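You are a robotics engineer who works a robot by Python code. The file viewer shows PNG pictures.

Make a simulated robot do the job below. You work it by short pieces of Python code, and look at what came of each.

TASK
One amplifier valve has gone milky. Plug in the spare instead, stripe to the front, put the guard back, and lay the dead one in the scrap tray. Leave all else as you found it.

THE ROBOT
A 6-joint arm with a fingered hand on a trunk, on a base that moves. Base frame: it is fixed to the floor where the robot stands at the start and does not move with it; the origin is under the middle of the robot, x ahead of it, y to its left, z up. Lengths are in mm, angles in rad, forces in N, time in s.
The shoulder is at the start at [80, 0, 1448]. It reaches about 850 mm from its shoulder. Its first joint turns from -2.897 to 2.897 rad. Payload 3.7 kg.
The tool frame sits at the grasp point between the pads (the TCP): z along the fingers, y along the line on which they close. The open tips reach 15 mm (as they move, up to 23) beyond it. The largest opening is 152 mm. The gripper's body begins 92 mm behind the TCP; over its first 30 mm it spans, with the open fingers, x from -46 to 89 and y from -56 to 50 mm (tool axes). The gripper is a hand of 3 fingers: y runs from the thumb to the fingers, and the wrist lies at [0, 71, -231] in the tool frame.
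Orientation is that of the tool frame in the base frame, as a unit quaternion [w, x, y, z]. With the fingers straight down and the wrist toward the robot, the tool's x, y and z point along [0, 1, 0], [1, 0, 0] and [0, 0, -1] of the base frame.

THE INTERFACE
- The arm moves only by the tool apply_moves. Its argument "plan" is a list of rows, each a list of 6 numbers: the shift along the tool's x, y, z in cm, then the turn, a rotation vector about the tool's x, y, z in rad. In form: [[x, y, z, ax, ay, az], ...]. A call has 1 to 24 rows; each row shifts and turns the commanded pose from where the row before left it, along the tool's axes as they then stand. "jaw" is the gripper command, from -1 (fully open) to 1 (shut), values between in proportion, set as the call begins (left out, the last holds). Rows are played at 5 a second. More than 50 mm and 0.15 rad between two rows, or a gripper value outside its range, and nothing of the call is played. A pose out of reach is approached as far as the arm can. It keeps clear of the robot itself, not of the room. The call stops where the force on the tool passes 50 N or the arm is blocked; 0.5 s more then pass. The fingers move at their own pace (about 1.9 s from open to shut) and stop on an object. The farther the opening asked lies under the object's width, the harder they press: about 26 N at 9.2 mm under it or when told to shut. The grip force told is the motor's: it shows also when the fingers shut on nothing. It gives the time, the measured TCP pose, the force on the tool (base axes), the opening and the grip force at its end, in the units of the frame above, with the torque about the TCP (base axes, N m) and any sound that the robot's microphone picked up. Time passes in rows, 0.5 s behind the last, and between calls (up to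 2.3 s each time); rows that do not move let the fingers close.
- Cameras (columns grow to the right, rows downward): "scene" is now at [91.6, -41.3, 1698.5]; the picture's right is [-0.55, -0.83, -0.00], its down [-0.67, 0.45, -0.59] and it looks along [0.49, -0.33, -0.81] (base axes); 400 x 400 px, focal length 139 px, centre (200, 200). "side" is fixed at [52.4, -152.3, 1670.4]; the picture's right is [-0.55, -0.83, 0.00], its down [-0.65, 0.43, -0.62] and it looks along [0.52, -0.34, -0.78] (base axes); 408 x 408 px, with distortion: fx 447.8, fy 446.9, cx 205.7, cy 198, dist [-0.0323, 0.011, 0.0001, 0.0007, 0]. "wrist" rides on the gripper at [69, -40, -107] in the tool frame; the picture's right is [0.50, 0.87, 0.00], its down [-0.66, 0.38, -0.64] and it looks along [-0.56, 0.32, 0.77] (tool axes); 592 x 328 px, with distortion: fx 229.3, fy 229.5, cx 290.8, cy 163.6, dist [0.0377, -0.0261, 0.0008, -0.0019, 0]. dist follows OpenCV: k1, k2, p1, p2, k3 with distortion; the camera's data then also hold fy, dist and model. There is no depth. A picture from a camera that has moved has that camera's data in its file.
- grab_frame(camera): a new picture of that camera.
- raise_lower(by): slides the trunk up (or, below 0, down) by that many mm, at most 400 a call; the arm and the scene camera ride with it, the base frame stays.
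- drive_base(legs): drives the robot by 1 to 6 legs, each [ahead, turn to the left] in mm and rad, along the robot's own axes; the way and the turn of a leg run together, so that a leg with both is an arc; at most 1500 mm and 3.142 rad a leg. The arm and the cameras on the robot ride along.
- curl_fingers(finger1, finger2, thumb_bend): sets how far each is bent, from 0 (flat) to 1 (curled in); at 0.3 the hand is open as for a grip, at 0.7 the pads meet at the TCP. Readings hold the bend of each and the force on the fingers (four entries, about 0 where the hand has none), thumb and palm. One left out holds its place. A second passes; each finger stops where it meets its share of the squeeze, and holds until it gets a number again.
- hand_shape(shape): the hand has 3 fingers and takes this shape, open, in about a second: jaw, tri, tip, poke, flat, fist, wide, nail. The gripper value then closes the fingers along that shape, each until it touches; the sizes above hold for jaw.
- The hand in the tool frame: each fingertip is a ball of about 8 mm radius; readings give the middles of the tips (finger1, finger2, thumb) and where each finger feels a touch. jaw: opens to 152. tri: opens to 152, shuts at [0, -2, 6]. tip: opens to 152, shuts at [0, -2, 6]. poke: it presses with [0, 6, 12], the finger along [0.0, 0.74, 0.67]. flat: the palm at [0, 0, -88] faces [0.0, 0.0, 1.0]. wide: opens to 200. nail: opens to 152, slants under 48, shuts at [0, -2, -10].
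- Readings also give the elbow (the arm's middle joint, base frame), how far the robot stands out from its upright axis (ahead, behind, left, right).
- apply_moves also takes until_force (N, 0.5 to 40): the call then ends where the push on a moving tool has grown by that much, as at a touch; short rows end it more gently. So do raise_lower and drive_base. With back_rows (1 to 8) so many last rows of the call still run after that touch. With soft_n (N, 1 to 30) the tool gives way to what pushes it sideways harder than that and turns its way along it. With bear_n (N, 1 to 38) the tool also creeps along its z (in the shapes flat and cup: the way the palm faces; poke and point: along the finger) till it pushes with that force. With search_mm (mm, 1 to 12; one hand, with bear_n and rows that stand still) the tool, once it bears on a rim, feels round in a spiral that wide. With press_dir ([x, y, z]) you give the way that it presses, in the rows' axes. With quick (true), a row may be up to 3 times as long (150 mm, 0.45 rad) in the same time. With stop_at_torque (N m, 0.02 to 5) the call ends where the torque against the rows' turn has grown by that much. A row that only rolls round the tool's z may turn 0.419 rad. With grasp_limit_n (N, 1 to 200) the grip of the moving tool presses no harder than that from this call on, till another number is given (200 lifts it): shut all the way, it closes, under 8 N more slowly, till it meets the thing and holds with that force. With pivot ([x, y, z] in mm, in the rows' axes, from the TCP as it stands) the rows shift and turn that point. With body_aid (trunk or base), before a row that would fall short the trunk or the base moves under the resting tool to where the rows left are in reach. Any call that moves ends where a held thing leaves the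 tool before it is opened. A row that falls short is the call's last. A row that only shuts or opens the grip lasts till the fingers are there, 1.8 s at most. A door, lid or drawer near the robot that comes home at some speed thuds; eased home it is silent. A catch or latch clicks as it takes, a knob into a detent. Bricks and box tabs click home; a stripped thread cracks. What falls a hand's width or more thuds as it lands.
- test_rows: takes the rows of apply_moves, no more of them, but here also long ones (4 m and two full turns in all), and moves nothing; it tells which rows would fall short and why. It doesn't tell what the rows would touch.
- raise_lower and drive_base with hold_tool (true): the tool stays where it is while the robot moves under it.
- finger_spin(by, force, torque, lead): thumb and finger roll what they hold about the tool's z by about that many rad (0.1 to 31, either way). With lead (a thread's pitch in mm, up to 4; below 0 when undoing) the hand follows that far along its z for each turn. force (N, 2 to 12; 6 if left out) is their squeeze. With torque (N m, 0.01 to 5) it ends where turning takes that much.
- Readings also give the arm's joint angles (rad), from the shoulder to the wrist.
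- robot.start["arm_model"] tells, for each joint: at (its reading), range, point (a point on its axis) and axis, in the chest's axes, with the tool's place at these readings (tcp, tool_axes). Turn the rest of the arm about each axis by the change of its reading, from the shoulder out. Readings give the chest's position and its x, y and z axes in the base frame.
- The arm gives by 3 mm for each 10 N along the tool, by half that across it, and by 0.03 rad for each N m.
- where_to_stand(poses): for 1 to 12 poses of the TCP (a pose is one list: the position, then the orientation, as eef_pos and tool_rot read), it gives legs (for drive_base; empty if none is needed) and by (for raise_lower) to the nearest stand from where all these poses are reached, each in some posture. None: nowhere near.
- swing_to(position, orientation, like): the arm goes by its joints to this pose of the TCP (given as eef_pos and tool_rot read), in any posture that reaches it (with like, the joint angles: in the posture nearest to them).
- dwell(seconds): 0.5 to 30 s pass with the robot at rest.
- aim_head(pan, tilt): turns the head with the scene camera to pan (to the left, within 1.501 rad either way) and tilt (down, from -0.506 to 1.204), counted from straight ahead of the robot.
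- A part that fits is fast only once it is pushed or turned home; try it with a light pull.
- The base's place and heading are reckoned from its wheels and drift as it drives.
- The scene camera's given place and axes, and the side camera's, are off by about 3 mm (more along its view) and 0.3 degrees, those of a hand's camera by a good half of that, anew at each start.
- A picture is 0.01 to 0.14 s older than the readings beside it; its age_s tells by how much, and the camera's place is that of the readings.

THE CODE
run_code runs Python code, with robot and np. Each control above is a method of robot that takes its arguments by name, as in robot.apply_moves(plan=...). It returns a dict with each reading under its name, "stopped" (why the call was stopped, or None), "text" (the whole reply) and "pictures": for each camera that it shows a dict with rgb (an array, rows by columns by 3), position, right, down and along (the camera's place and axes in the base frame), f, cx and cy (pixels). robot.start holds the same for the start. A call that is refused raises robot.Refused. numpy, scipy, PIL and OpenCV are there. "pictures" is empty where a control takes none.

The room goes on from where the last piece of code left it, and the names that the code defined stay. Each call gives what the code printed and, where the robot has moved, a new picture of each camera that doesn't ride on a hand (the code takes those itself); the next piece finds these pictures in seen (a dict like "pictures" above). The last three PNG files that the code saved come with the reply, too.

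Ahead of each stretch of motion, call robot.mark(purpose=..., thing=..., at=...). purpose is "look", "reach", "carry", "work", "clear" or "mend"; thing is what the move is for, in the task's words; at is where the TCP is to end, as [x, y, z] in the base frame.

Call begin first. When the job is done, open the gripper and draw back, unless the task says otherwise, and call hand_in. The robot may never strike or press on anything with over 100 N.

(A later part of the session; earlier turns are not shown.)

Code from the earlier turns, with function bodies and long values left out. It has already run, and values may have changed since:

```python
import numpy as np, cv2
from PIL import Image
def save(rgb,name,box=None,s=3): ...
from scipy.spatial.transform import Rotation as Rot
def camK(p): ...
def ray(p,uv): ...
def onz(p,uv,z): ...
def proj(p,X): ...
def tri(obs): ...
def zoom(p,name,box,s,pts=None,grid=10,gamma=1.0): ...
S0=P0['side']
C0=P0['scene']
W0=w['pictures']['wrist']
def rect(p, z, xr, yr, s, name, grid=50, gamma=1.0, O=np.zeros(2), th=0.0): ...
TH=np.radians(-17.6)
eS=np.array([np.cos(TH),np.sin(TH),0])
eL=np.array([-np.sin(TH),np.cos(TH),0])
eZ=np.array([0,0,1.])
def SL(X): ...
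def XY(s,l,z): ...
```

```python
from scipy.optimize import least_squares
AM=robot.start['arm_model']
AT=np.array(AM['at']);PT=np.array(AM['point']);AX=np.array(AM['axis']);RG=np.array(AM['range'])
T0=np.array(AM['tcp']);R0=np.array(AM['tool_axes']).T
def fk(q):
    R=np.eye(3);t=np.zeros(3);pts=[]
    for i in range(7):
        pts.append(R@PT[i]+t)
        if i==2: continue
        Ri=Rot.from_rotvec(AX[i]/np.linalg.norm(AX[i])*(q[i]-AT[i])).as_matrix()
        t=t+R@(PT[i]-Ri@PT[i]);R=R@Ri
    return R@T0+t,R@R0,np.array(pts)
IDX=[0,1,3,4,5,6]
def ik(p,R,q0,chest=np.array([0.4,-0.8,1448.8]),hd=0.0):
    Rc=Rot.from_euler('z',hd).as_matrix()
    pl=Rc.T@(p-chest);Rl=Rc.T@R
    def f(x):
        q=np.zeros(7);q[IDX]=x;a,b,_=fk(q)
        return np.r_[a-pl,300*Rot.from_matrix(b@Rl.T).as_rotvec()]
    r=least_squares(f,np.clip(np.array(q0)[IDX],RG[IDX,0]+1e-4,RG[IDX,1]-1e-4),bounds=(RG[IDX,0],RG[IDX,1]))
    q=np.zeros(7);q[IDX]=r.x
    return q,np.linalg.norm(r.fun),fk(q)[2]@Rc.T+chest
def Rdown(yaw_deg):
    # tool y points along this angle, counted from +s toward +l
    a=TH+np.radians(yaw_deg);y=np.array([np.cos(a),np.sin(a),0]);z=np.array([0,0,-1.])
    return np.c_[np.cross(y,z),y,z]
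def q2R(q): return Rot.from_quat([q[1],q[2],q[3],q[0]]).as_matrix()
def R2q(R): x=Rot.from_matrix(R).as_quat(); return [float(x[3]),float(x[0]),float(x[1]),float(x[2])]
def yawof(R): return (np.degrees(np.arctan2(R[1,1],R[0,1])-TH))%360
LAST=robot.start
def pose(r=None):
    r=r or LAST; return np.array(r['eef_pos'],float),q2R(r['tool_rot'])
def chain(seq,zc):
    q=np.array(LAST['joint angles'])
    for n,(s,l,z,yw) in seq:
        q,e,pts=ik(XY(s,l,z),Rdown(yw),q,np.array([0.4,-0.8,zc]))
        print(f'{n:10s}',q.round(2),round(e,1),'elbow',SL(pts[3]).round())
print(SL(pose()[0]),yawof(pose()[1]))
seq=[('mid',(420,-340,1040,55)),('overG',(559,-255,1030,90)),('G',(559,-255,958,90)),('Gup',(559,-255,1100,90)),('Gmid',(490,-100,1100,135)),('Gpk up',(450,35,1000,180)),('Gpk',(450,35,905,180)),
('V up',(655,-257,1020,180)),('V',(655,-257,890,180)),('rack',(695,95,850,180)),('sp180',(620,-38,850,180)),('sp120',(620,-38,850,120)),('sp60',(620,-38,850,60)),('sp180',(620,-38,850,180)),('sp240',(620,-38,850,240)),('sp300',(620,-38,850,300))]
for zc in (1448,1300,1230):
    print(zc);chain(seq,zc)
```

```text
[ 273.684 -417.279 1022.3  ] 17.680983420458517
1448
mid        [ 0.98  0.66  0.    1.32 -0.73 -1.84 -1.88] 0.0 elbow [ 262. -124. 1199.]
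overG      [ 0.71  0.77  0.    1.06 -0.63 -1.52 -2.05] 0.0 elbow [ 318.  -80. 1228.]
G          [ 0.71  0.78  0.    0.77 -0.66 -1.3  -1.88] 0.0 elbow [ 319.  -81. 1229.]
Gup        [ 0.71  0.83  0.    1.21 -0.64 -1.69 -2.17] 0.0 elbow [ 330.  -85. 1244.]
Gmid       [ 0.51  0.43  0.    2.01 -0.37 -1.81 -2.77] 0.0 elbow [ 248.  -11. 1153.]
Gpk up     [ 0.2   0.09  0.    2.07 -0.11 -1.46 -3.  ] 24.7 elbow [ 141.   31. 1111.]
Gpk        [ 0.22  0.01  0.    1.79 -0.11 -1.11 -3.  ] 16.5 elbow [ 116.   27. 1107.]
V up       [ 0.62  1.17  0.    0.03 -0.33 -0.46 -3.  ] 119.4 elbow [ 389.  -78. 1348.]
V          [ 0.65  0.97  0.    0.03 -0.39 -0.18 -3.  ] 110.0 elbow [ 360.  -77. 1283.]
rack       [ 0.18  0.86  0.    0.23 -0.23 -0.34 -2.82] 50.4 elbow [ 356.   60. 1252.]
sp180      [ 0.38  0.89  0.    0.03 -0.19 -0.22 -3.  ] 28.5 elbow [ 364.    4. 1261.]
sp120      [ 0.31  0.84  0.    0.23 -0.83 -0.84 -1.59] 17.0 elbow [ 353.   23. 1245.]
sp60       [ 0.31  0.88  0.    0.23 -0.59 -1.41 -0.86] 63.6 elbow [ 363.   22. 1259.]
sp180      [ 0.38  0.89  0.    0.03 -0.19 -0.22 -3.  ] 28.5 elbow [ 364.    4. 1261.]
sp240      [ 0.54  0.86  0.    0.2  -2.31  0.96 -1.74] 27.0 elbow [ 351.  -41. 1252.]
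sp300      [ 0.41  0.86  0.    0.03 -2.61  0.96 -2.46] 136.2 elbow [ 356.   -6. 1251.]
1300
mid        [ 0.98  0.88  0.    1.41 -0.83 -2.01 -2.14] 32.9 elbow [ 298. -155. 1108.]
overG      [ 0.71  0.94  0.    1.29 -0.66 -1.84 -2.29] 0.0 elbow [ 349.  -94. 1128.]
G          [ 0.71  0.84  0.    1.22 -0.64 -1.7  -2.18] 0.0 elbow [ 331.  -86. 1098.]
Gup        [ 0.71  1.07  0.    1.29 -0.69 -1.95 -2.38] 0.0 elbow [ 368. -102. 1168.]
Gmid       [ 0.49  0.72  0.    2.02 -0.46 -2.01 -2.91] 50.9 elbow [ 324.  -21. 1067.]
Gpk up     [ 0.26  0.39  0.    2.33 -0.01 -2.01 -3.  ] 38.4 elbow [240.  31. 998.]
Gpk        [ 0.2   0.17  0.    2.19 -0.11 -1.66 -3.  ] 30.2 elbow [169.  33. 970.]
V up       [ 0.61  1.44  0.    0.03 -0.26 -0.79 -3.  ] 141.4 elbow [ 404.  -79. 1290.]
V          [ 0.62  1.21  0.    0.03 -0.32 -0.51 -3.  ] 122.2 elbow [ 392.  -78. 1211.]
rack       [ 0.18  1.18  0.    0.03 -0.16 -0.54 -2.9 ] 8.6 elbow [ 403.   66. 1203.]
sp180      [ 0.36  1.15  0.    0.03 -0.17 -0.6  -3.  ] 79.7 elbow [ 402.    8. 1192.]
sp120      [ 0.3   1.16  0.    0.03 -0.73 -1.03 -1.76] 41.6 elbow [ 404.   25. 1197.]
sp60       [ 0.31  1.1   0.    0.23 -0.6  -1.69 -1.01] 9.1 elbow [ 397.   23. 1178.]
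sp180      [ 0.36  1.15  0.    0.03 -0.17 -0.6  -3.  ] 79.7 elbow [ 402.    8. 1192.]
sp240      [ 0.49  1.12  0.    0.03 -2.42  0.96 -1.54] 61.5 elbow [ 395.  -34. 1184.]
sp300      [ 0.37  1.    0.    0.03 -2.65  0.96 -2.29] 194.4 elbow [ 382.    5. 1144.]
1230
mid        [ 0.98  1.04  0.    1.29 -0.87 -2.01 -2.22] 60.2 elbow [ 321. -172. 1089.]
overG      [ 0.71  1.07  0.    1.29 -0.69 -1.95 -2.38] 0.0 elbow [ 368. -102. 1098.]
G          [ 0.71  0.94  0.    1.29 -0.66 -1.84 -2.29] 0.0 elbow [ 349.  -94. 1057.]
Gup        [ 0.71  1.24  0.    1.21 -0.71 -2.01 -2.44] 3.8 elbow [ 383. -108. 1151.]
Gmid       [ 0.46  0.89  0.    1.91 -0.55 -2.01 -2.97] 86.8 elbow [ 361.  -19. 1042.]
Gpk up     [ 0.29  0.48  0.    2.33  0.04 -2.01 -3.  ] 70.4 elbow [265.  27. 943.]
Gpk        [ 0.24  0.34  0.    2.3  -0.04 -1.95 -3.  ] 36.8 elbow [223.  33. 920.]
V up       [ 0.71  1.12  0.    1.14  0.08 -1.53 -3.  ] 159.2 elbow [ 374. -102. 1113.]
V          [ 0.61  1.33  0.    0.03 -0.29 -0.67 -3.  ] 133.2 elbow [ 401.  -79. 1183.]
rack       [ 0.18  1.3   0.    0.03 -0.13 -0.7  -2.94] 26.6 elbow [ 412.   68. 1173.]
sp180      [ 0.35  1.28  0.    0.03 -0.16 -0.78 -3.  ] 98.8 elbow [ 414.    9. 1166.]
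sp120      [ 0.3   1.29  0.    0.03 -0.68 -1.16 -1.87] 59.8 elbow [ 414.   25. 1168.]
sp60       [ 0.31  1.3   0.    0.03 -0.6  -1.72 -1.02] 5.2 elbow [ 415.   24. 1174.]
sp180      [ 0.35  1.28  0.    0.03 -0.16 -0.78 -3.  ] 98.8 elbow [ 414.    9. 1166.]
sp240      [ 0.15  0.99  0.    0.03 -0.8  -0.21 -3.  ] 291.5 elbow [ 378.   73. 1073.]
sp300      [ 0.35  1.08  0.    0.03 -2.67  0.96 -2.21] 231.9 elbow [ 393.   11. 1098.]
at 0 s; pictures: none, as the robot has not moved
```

```python
def ikbest(p,R,chest,hd=0.0,flip=False):
    az=np.arctan2(p[1]-chest[1],p[0]-chest[0])-hd
    best=None
    for j7 in (-2.4,-0.8,0.8,2.4):
        q,e,pts=ik(p,R,[-az,0.8,0,0.9,0,-1.2,j7],chest,hd)
        if best is None or e<best[1]-1e-3: best=(q,e,pts)
        if e<0.1: break
    return best
def scan(n,s,l,z,zc,cs=(0,0),hd=0.0,step=20):
    ch=XY(cs[0],cs[1],zc);out=[]
    for yw in range(0,360,step):
        q,e,_=ikbest(XY(s,l,z),Rdown(yw),ch,hd)
        if e<0.5: out.append(f'{yw}:({q[3]:.1f},{q[5]:.1f},{q[6]:.1f})')
    print(n,zc,' '.join(out))
for zc in (1330,1260,1190):
    scan('V',655,-257,890,zc);scan('Vup',655,-257,1010,zc);scan('spare',620,-38,850,zc);scan('park',440,35,905,zc);print()
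```

```text
V 1330 
Vup 1330 120:(0.7,-1.2,-2.5) 140:(0.8,-1.2,-2.9) 180:(0.7,-1.2,2.6) 200:(0.5,-1.3,2.2)
spare 1330 100:(0.8,-1.5,-1.7) 120:(1.0,-1.3,-2.0) 140:(1.1,-1.2,-2.4) 160:(1.2,-1.1,-2.8) 180:(1.2,-1.1,3.0) 200:(1.2,-1.2,2.6) 220:(1.0,-1.3,2.2) 240:(0.8,-1.4,1.8) 260:(0.5,-1.5,1.4)
park 1330 120:(2.0,-1.9,-2.2) 140:(2.1,-1.7,-2.5) 160:(2.1,-1.6,-2.8) 200:(2.1,-1.6,2.8) 220:(2.1,-1.7,2.5) 240:(2.0,-1.9,2.3)

V 1260 120:(0.5,-1.1,-2.4) 140:(0.7,-1.1,-2.8) 180:(0.6,-1.1,2.6)
Vup 1260 100:(0.4,-1.4,-2.1) 120:(0.8,-1.4,-2.5) 140:(0.9,-1.4,-2.9) 180:(0.8,-1.4,2.7) 200:(0.6,-1.4,2.3)
spare 1260 60:(0.3,-1.8,-1.1) 80:(0.8,-1.8,-1.5) 100:(1.0,-1.7,-1.9) 120:(1.2,-1.5,-2.2) 140:(1.3,-1.4,-2.5) 160:(1.4,-1.3,-2.9) 200:(1.3,-1.4,2.7) 220:(1.2,-1.5,2.3) 240:(1.1,-1.6,2.0) 260:(0.9,-1.8,1.6) 280:(0.6,-1.8,1.3)
park 1260 140:(2.2,-2.0,-2.6) 160:(2.3,-1.9,-2.9) 200:(2.3,-1.9,2.9) 220:(2.2,-1.9,2.7)

V 1190 120:(0.7,-1.3,-2.5) 140:(0.8,-1.3,-2.9) 180:(0.8,-1.3,2.6) 200:(0.5,-1.3,2.2)
Vup 1190 100:(0.3,-1.4,-2.1) 120:(0.7,-1.5,-2.6) 140:(0.9,-1.5,-2.9) 180:(0.8,-1.5,2.7) 200:(0.6,-1.5,2.3)
spare 1190 80:(1.0,-2.0,-1.7) 100:(1.2,-1.8,-2.0) 120:(1.3,-1.7,-2.3) 140:(1.4,-1.6,-2.6) 160:(1.5,-1.5,-2.9) 200:(1.5,-1.6,2.7) 220:(1.4,-1.7,2.4) 240:(1.2,-1.8,2.1) 260:(1.0,-1.9,1.8)
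park 1190
at 0 s; pictures: none, as the robot has not moved
```

```python
fr=[robot.grab_frame(camera='side')['pictures']['side'] for i in range(6)]
Sa=dict(fr[0]);Sa['rgb']=np.mean([f['rgb'] for f in fr],0).astype(np.uint8)
zoom(Sa,'a.png',(80,243,120,293),20,gamma=0.6)
zoom(Sa,'b.png',(170,190,230,310),9,gamma=0.7)
zoom(Sa,'c.png',(0,0,220,250),4.5)
```

```text
at 0 s; pictures: a.png, b.png, c.png
```

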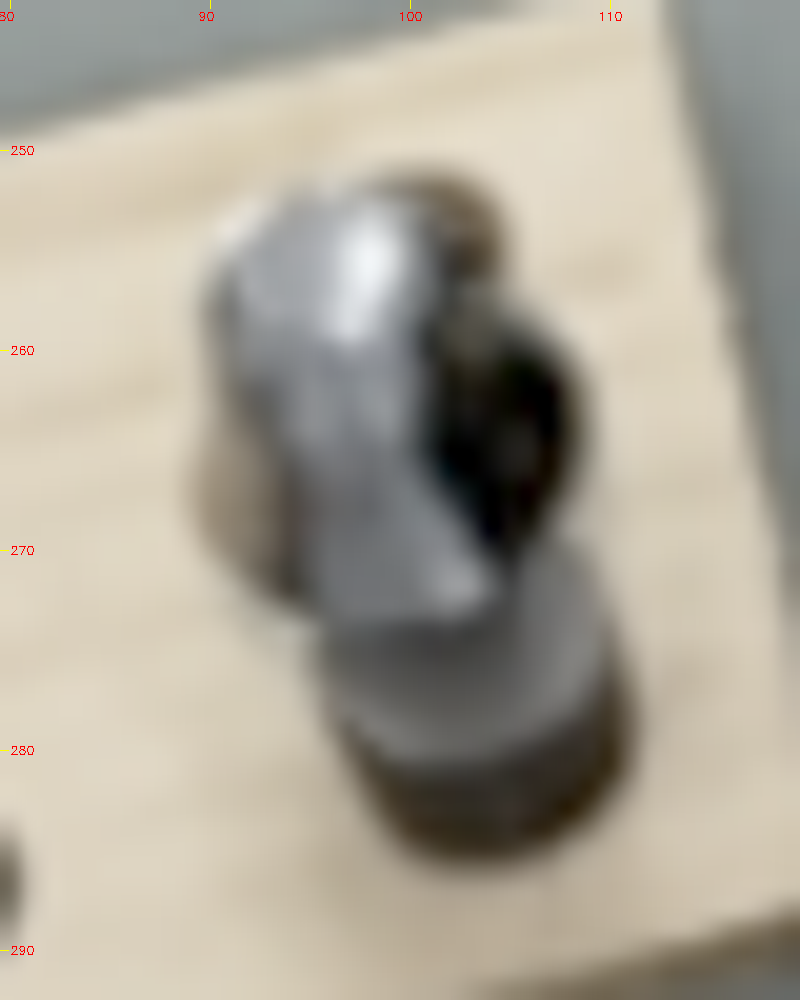

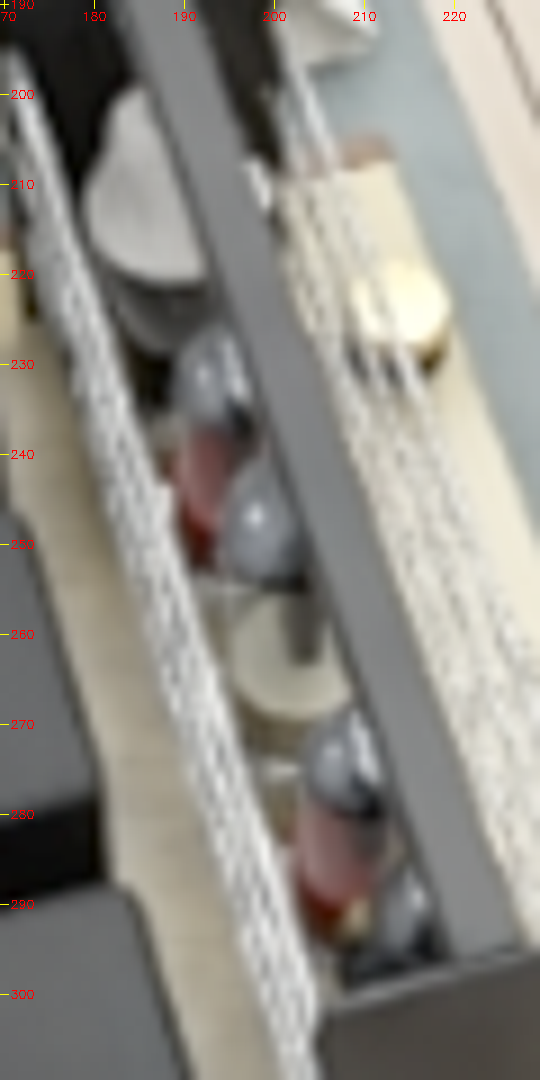

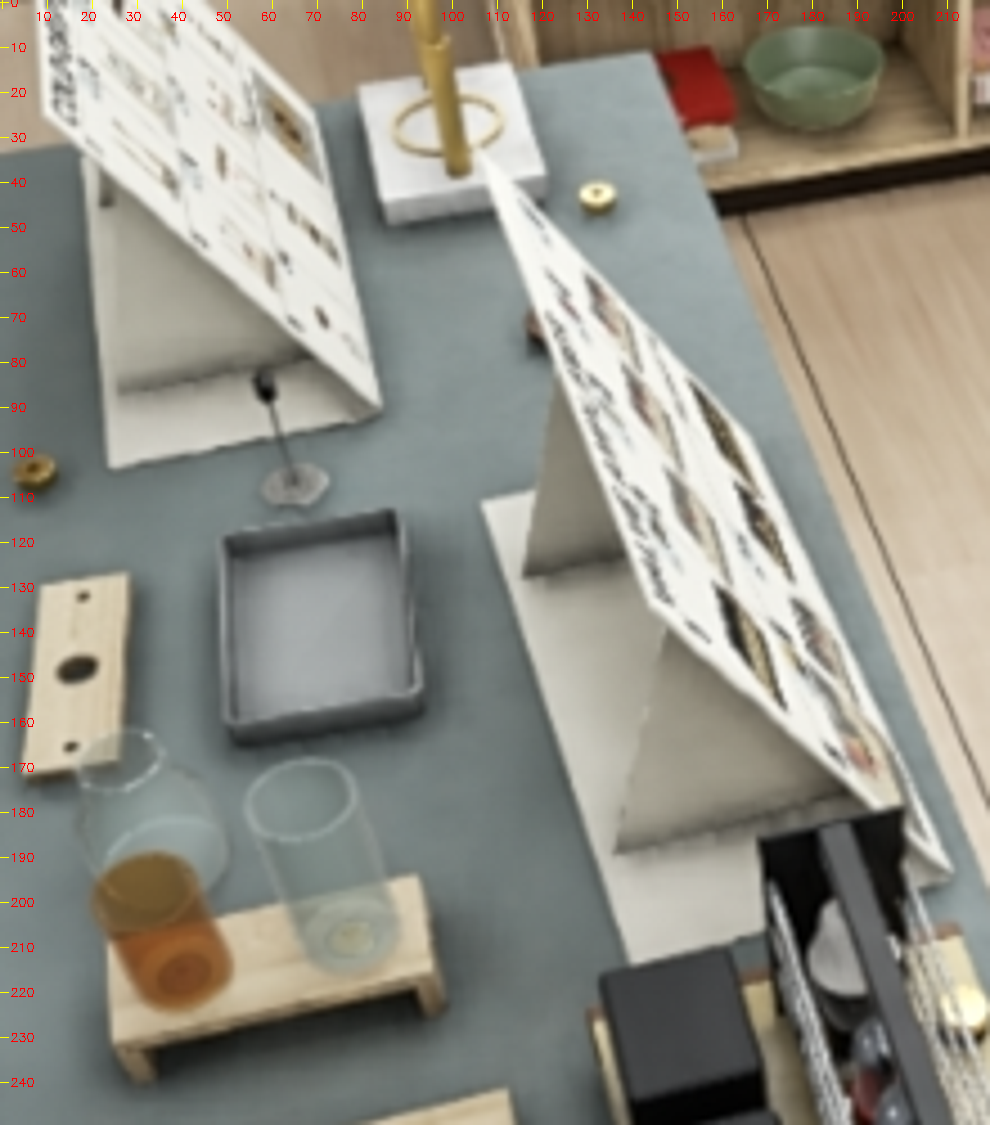

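```python
from scipy.interpolate import PchipInterpolator
from scipy.spatial.transform import Slerp
CMD=None
def dense(wps,start=None,blend=25.0):
    p0,Rs=start or pose()
    P=np.array([p0]+[w[0] for w in wps]);RR=Rot.from_matrix(np.array([Rs]+[w[1] for w in wps]))
    seg=[max(np.linalg.norm(P[i+1]-P[i]),300*(RR[i].inv()*RR[i+1]).magnitude(),1e-3) for i in range(len(P)-1)]
    u=np.r_[0,np.cumsum(seg)];uu=np.linspace(0,u[-1],801)
    Pd=np.c_[[np.interp(uu,u,P[:,k]) for k in range(3)]].T
    Q=Slerp(u,RR)(np.clip(uu,0,u[-1])).as_quat()
    for i in range(1,len(Q)):
        if Q[i]@Q[i-1]<0: Q[i]*=-1
    if len(wps)>1 and blend>0:
        h=min(399,max(1,int(blend/(uu[1]))));k=np.hanning(2*h+3)[1:-1];k/=k.sum()
        def sm(A):
            B=np.r_[2*A[0]-A[h:0:-1],A,2*A[-1]-A[-2:-h-2:-1]]
            return np.c_[[np.convolve(B[:,j],k,'valid') for j in range(A.shape[1])]].T
        Pd=sm(Pd);Q=sm(Q)
    return uu,Pd,Q
def samples(wps,v=36.0,start=None,blend=25.0,ramp=3,n=None):
    uu,Pd,Q=dense(wps,start,blend)
    L=uu[-1]
    for N in range(1,200):
        wgt=np.minimum(1,np.minimum(np.arange(1,N+1),np.arange(N,0,-1))/ramp)
        if (n is None and L/wgt.sum()*wgt.max()<=v) or N==n: break
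    t=np.cumsum(wgt)/wgt.sum()*L
    return [(np.array([np.interp(x,uu,Pd[:,k]) for k in range(3)]),Rot.from_quat([np.interp(x,uu,Q[:,k]) for k in range(4)]).as_matrix()) for x in t]
def torows(sm,start=None):
    p,R=start or pose();rows=[]
    for a,b in sm:
        rows.append([float(x) for x in np.r_[R.T@(a-p)/10,Rot.from_matrix(R.T@b).as_rotvec()]]);p,R=a,b
    return rows
def show(r):
    p,R=pose(r)
    print('t',r['time'],'stop',r['stopped'],'| SL',SL(p).round(1),'yaw',round(yawof(R),1),'tilt',round(np.degrees(np.arccos(min(1,-R[2,2]))),1),'| F',r['contact_force'],'T',r['torque'],'w',r['width'],'g',r['grip_force'])
    print('   q',r['joint angles'],'chest',r['chest position'],'tips',r['fingertips'],'ff',r['finger forces'])
    known=set(robot.start.keys())
    ex={k:v for k,v in r.items() if k not in known}
    if ex: print('   ',ex)
def do(r):
    global LAST
    LAST=r;show(r);return r
def check(sm,zc=None,every=1):
    q=np.array(LAST['joint angles']);ch=np.array(LAST['chest position'],float);hd=LAST['robot x, y, heading'][2]
    if zc: ch[2]=zc
    for i,(a,b) in enumerate(sm):
        q,e,pts=ik(a,b,q,ch,hd)
        if i%every==0 or i==len(sm)-1 or e>0.5: print(i,SL(a).round(),round(yawof(b)),q.round(2),round(e,1),'elb',SL(pts[3]).round())
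def go(wps,v=36.0,blend=25.0,ramp=3,tail=0,n=None,**kw):
    sm=samples(wps,v,None,blend,ramp,n);rows=torows(sm)+[[0.0]*6]*tail
    assert len(rows)<=24,len(rows)
    return do(robot.apply_moves(plan=rows,**kw))
def W(s,l,z,yw): return (XY(s,l,z),Rdown(yw))
def jawfor(wd): return float(np.clip(1-wd/76.0,-1,1))
def wrist(): return robot.grab_frame(camera='wrist')['pictures']['wrist']
def side(): return robot.grab_frame(camera='side')['pictures']['side']
def mark(purpose,thing,p): robot.mark(purpose=purpose,thing=thing,at=[float(x) for x in p])
wp=[W(430,-335,1045,55),W(559,-256,1025,90)]
sm=samples(wp,blend=100);check(sm,every=2)
print(robot.test_rows(plan=torows(sm))['text'])
```

```text
0 [ 283. -412. 1024.] 20 [ 1.29  0.66  0.    1.26 -0.75 -1.98 -1.62] 0.0 elb [ 207. -173. 1200.]
2 [ 329. -388. 1030.] 31 [ 1.19  0.64  0.    1.31 -0.75 -1.96 -1.71] 0.0 elb [ 226. -155. 1197.]
4 [ 384. -359. 1038.] 44 [ 1.06  0.65  0.    1.32 -0.75 -1.91 -1.8 ] 0.0 elb [ 249. -136. 1199.]
6 [ 437. -330. 1042.] 57 [ 0.94  0.67  0.    1.29 -0.73 -1.83 -1.88] 0.0 elb [ 270. -119. 1204.]
8 [ 486. -301. 1036.] 70 [ 0.84  0.7   0.    1.22 -0.69 -1.72 -1.94] 0.0 elb [ 289. -102. 1210.]
10 [ 535. -271. 1029.] 83 [ 0.76  0.74  0.    1.11 -0.65 -1.58 -2.  ] 0.0 elb [ 308.  -87. 1221.]
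12 [ 559. -256. 1025.] 90 [ 0.72  0.77  0.    1.04 -0.63 -1.5  -2.03] 0.0 elb [ 318.  -81. 1228.]
every row is in reach
fingertips at the last pose, as now bent (base frame): [[398.0, -352.0, 1020.0], [537.0, -396.0, 1020.0], [430.0, -494.0, 1020.0]]
at 0 s; pictures: scene, side
```

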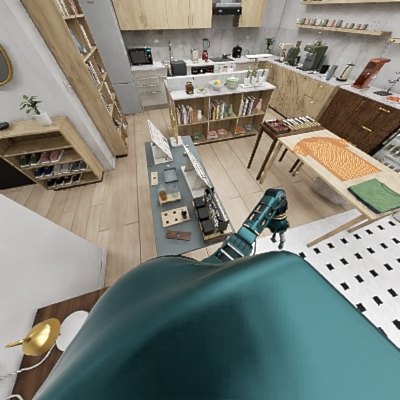

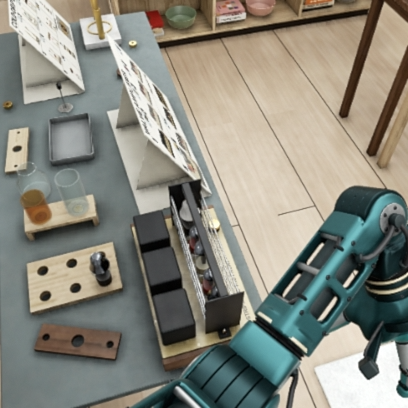

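```python
mark('reach','guard',XY(559,-256,1025))
r=go(wp,blend=100,jaw=jawfor(90))
W1=wrist();zoom(W1,'a.png',(0,0,592,328),2.6,grid=20,gamma=0.8)
print(r['text'])
```

```text
t 3.0 stop None | SL [ 558.4 -256.1 1027. ] yaw 89.8 tilt 0.2 | F [-0.4, -0.4, -0.2] T [-0.01, -0.02, 0.01] w 89.3 g 0.1
   q [0.716, 0.778, 0.0, 1.031, -0.634, -1.506, -2.037] chest [0.5, -0.9, 1448.8] tips [[46.0, 25.7, 6.0], [-46.1, 25.9, 5.8], [-0.1, -53.4, 5.8]] ff [0.1, 0.0, 0.1, 0.0, 0.1, 0.1]
    {"joints allow a turn about the tool's z of": [0.698, -0.873]}
time: 3.0
eef_pos: [454.8, -412.9, 1027.0]
tool_rot: [-0.002, 0.155, 0.988, 0.0]
contact_force: [-0.4, -0.4, -0.2]
torque: [-0.01, -0.02, 0.01]
width: 89.3
grip_force: 0.1
shape: jaw
bend: [0.47, 0.47, 0.46]
finger forces: [0.1, 0.0, 0.1, 0.0, 0.1, 0.1]
fingertips: [[46.0, 25.7, 6.0], [-46.1, 25.9, 5.8], [-0.1, -53.4, 5.8]]
joint angles: [0.716, 0.778, 0.0, 1.031, -0.634, -1.506, -2.037]
elbow: [279.4, -173.7, 1227.1]
joints allow a turn about the tool's z of: [0.698, -0.873]
trunk travel left (down, up): [-808.0, 32.0]
robot x, y, heading: [0.2, 1.9, 0.001]
stands out: [538.0, 268.0, 304.0, 497.0]
chest position: [0.5, -0.9, 1448.8]
chest axes: [[1.0, 0.0, -0.0001], [0.0, 1.0, 0.0002], [0.0001, -0.0002, 1.0]]
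head pan, tilt: [-0.588, 0.935]
at 3 s; pictures: scene, side, a.png
```

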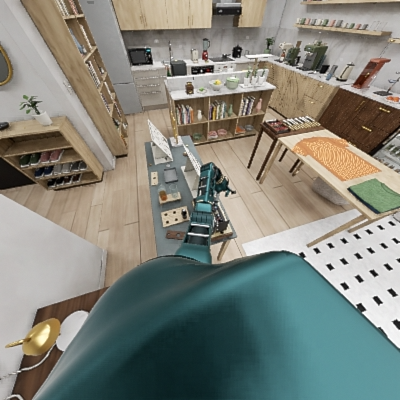

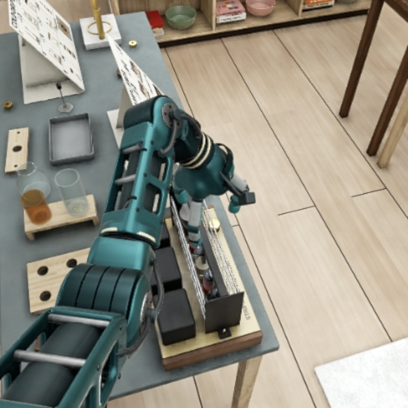

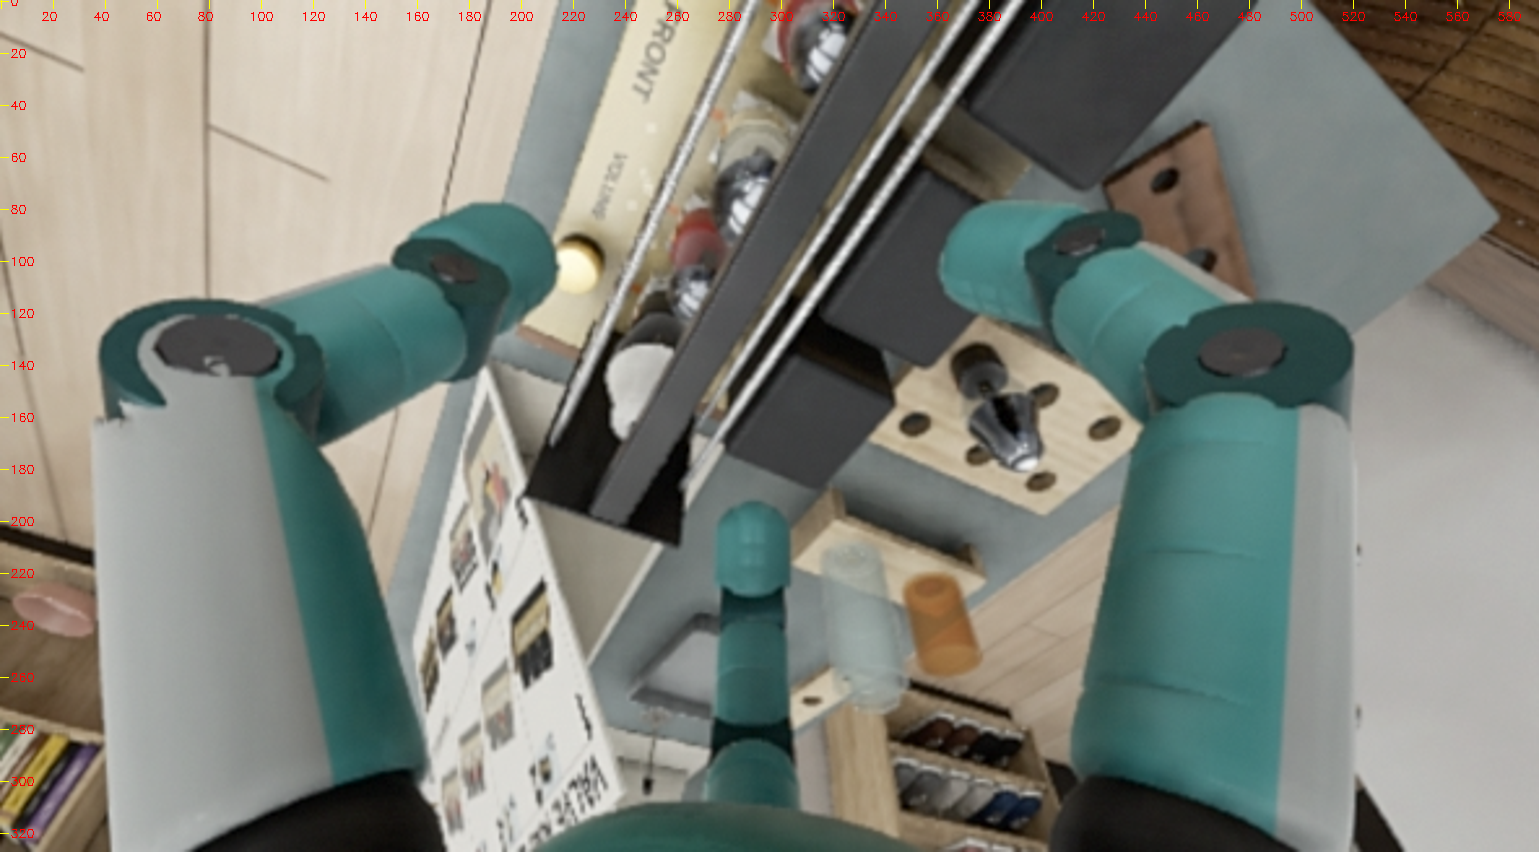

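```python
S1=seen['side']
for n,obs in [('card top near',[(S0,(143.5,133.5)),(W1,(239,305))]),('card bot near',[(S0,(211,193.5)),(W1,(186.5,140.5))]),
 ('bar far R',[(S0,(188.3,182)),(W0,(577.5,242)),(W1,(227.5,197.5))]),('bar far L',[(S0,(181.5,183.3)),(W1,(239.5,201.5))]),
 ('plate far R',[(S0,(199.8,178.5)),(W0,(558,249.5)),(W1,(201.5,190))]),('plate far L',[(S0,(168,185.8)),(W1,(261,210))]),
 ('rack far L',[(S0,(26.3,263.3)),(W1,(401.5,197))]),('hole far L',[(S0,(42.3,270)),(W1,(400,184.5))]),('hole near L',[(S0,(45,295.5)),(W1,(424,164))]),('hole near M',[(S0,(75,287.3)),(W1,(401,151))]),('hole far M',[(S0,(71.3,262.7)),(W1,(376,174.5))]),
 ('strip hole',[(S0,(110,344)),(W1,(447.5,68.5))]),('strip corner',[(S0,(116,359.5)),(W1,(463.5,46))]),('spare top',[(S0,(95.5,256)),(W1,(394.5,178))]),('knob',[(S0,(213.8,223.5)),(W1,(222,103))])]:
    X,e=tri(obs);print(n,SL(X).round(1),e)
def planeview(p,O,U,V,wd,ht,s):
    a,b=np.meshgrid(np.arange(0,wd,1/s),np.arange(0,ht,1/s))
    X=O+a[...,None]*U+b[...,None]*V
    uv=proj(p,X.reshape(-1,3)).reshape(*a.shape,2).astype(np.float32)
    return cv2.remap(p['rgb'],uv[...,0],uv[...,1],cv2.INTER_CUBIC)
A=tri([(S0,(143.5,133.5)),(W1,(239,305))])[0];B=tri([(S0,(211,193.5)),(W1,(186.5,140.5))])[0]
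V=(B-A)/np.linalg.norm(B-A);U=Rot.from_euler('z',2,degrees=True).apply(eS);U-=V*(U@V);U/=np.linalg.norm(U)
Image.fromarray(np.vstack([planeview(p,A-10*U-10*V,U,V,450,330,2) for p in (Sa,W1)])).save('a.png')
zoom(W1,'b.png',(190,0,350,220),6,gamma=0.7)
zoom(W1,'c.png',(330,110,450,210),9,gamma=0.7)
```

```text
card top near [ 791.2 -193.4 1028.6] [array([ 0.6, -0.8]), array([ 1.5, -1. ])]
card bot near [ 784.  -339.2  791.1] [array([ 0.2, -0.9]), array([ 1.1, -0.8])]
bar far R [ 693.3 -261.3  961.6] [array([ 0.1, -0.8]), array([ 1.3, -0.5]), array([-0.4, -1.6])]
bar far L [ 690.7 -246.3  964.3] [array([ 0.2, -0.6]), array([ 0.8, -0.7])]
plate far R [ 696.7 -287.6  960.7] [array([ 0.3, -0.8]), array([0.1, 0. ]), array([ 1.4, -1. ])]
plate far L [ 693.9 -218.2  962.4] [array([ 0.2, -0.8]), array([ 1., -1.])]
rack far L [709.7 125.3 777.5] [array([-0. , -0.2]), array([ 0.1, -0.2])]
hole far L [681.7  90.5 778.2] [array([-0.1, -0.4]), array([ 0.1, -0.4])]
hole near L [616.1  88.8 777.1] [array([-0.2, -0.4]), array([ 0.1, -0.5])]
hole near M [616.2  22.6 778.9] [array([0., 0.]), array([-0. ,  0.1])]
hole far M [685.5  25.4 776.3] [array([-0.2, -0.8]), array([ 0.3, -0.8])]
strip hole [471.  -32.1 773.9] [array([-0.2, -0.3]), array([ 0. , -0.5])]
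strip corner [438.1 -38.1 770.8] [array([-0.6, -0.6]), array([ 0.1, -1.2])]
spare top [618.  -42.4 883.7] [array([-0.4, -1.1]), array([ 0.5, -1.4])]
knob [ 659.4 -308.1  837.4] [array([-0.1, -0.2]), array([-0. , -0.4])]
at 3 s; pictures: a.png, b.png, c.png
```

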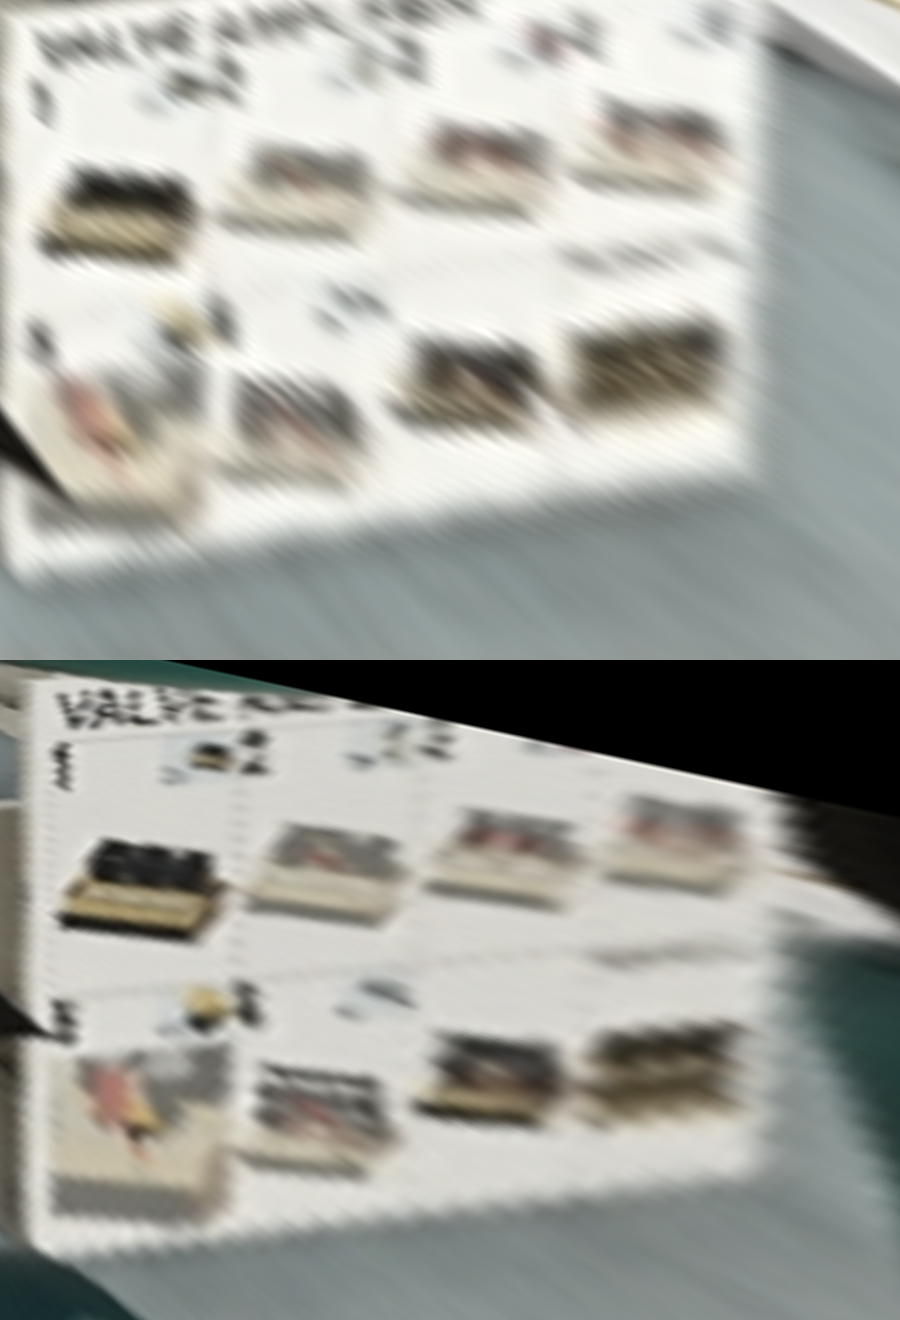

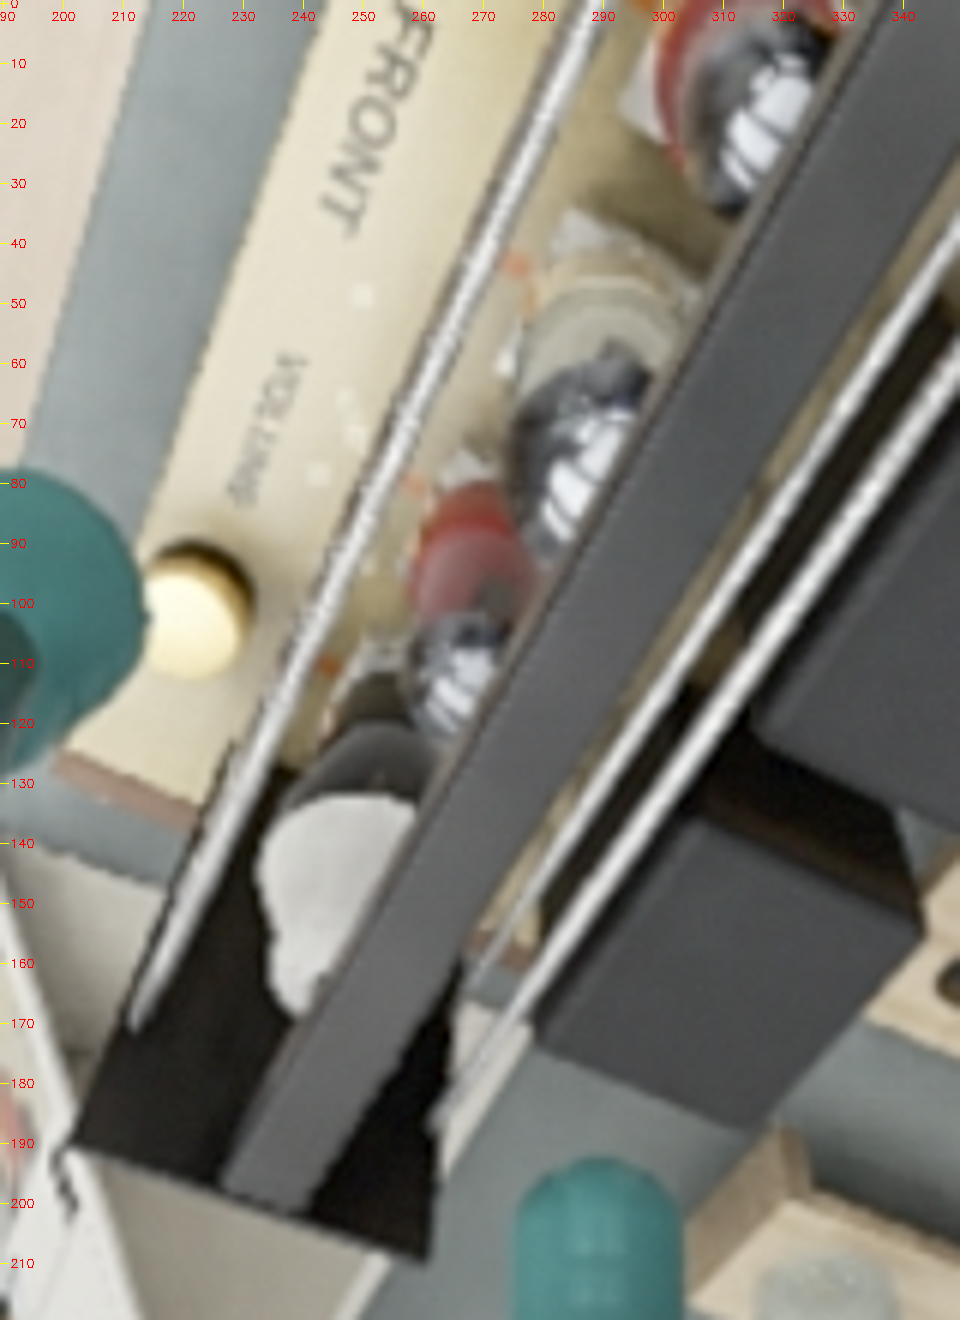

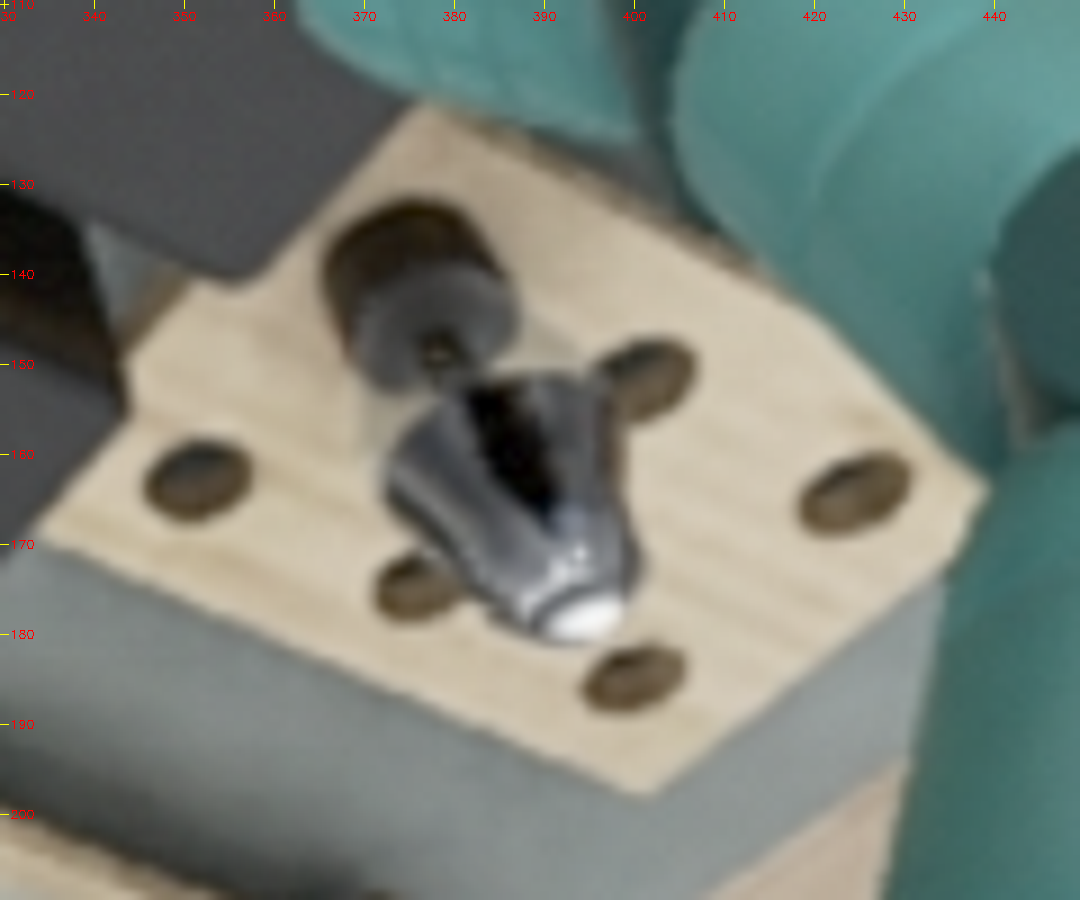

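```python
for uv in [(335.5,0),(350,24),(300,59.5),(323,68),(260,134),(281,137),(227.5,197.5),(239.5,201.5)]: print(uv,SL(onz(W1,uv,961)).round(1))
def onl(p,uv,l):
    c,v=ray(p,uv);return c+v*(l-c@eL)/(v@eL)
def ons(p,uv,s):
    c,v=ray(p,uv);return c+v*(s-c@eS)/(v@eS)
print('bar lower edge',SL(onl(W1,(331,0),-261.5)),SL(onl(W0,(548.5,116),-261.5)),SL(onl(W0,(558.5,112),-261.5)))
for uv in [(211.5,171),(262,187),(267,163)]: print('rod end',SL(ons(W1,uv,693)))
print('rod rear',[SL(onl(W1,uv,-222)).round() for uv in [(350,36),(350,55),(350,58)]])
print('side rods',[SL(onl(S1,uv,-222)).round() for uv in [(171,196),(180,250),(185,250),(188.5,250)]])
zoom(S1,'a.png',(150,190,290,380),6,gamma=0.7)
_=rect(W1,961,(480,720),(-320,-180),5,'b.png',th=TH,grid=20,gamma=.7)
_=rect(W1,765,(330,900),(-380,330),1.5,'c.png',th=TH,grid=50,gamma=.8)
```

```text
(335.5, 0) [ 489.9 -264.5  961. ]
(350, 24) [ 495.4 -248.5  961. ]
(300, 59.5) [ 530.3 -265.6  961. ]
(323, 68) [ 526.9 -247.9  961. ]
(260, 134) [ 601.7 -264.   961. ]
(281, 137) [ 595.1 -246.2  961. ]
(227.5, 197.5) [ 696.4 -259.9  961. ]
(239.5, 201.5) [ 696.1 -245.6  961. ]
bar lower edge [ 491.183 -261.5    928.44 ] [ 445.641 -261.5    945.146] [ 430.785 -261.5    958.285]
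rod end [ 693.    -286.427  934.281]
rod end [ 693.    -222.058  929.221]
rod end [ 693.    -219.234  879.5  ]
rod rear [array([ 505., -222.,  887.]), array([ 515., -222.,  919.]), array([ 516., -222.,  923.])]
side rods [array([ 695., -222.,  924.]), array([ 639., -222.,  793.]), array([ 578., -222.,  886.]), array([ 543., -222.,  941.])]
at 3 s; pictures: a.png, b.png, c.png
```

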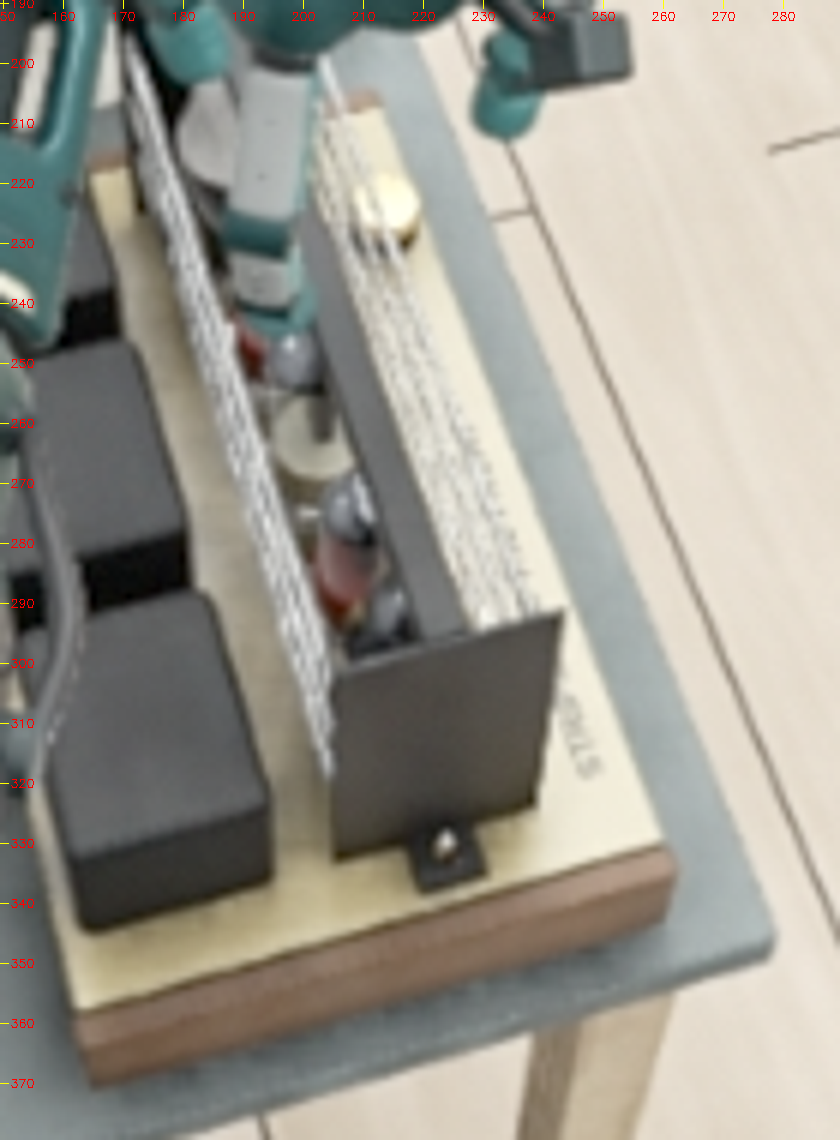

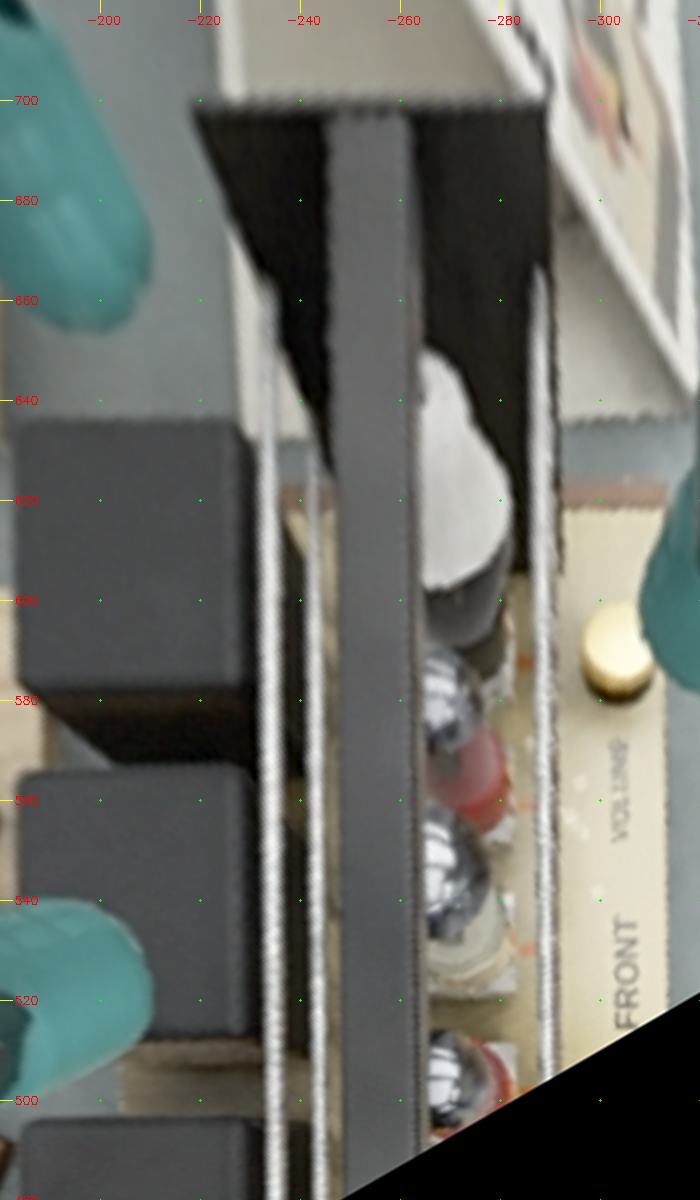

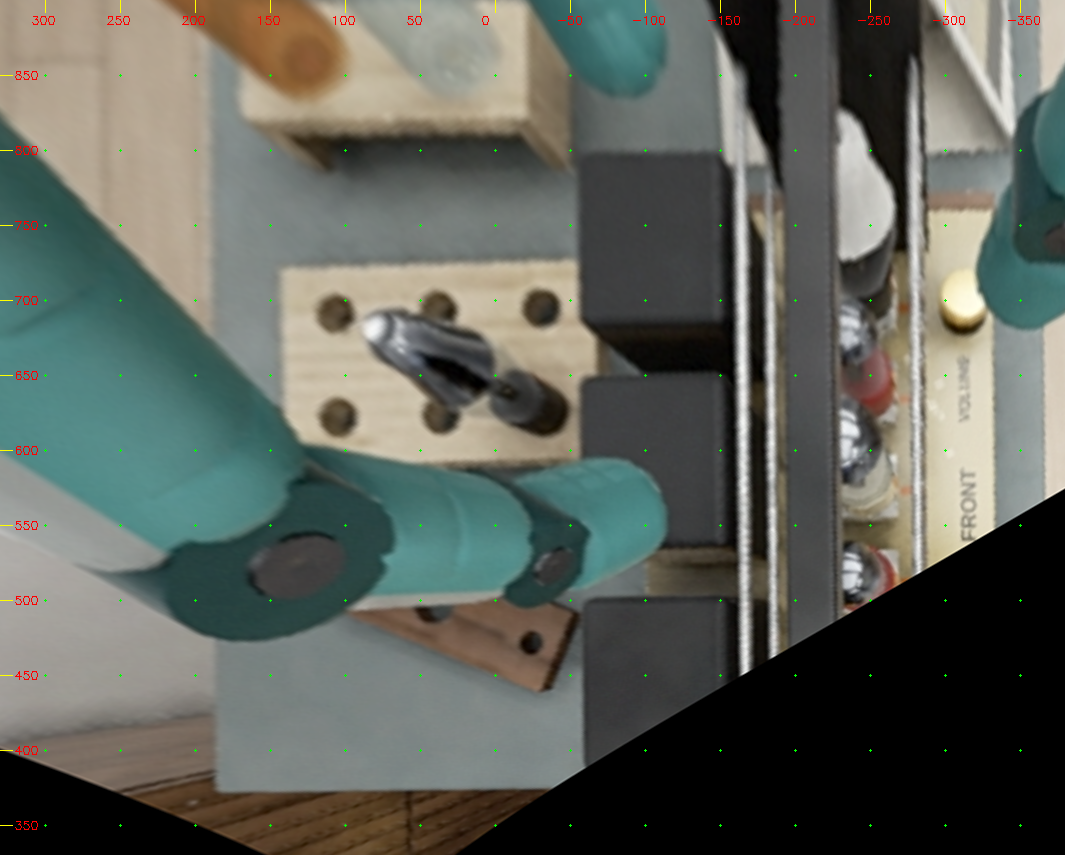

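```python
tg=W(559.5,-249.8,960.0,90.7)
mark('reach','guard',tg[0])
r=go([W(559.5,-250,990,90.7),tg],v=22,jaw=jawfor(48),ramp=2)
W2=wrist();zoom(W2,'a.png',(0,0,592,328),2.6,grid=20,gamma=0.8)
```

```text
t 4.5 stop None | SL [ 560.3 -250.3  957.9] yaw 90.8 tilt 0.2 | F [-0.2, 1.3, -0.3] T [-0.01, -0.01, 0.0] w 46.5 g 0.2
   q [0.707, 0.763, 0.0, 0.801, -0.656, -1.3, -1.888] chest [0.6, -0.5, 1448.8] tips [[25.1, 13.7, 4.9], [-24.4, 14.7, 5.0], [0.4, -30.9, 6.2]] ff [0.1, 0.0, 0.0, 0.1, 0.0, 0.0]
    {"joints allow a turn about the tool's z of": [0.349, -0.873]}
at 4 s; pictures: scene, side, a.png
```

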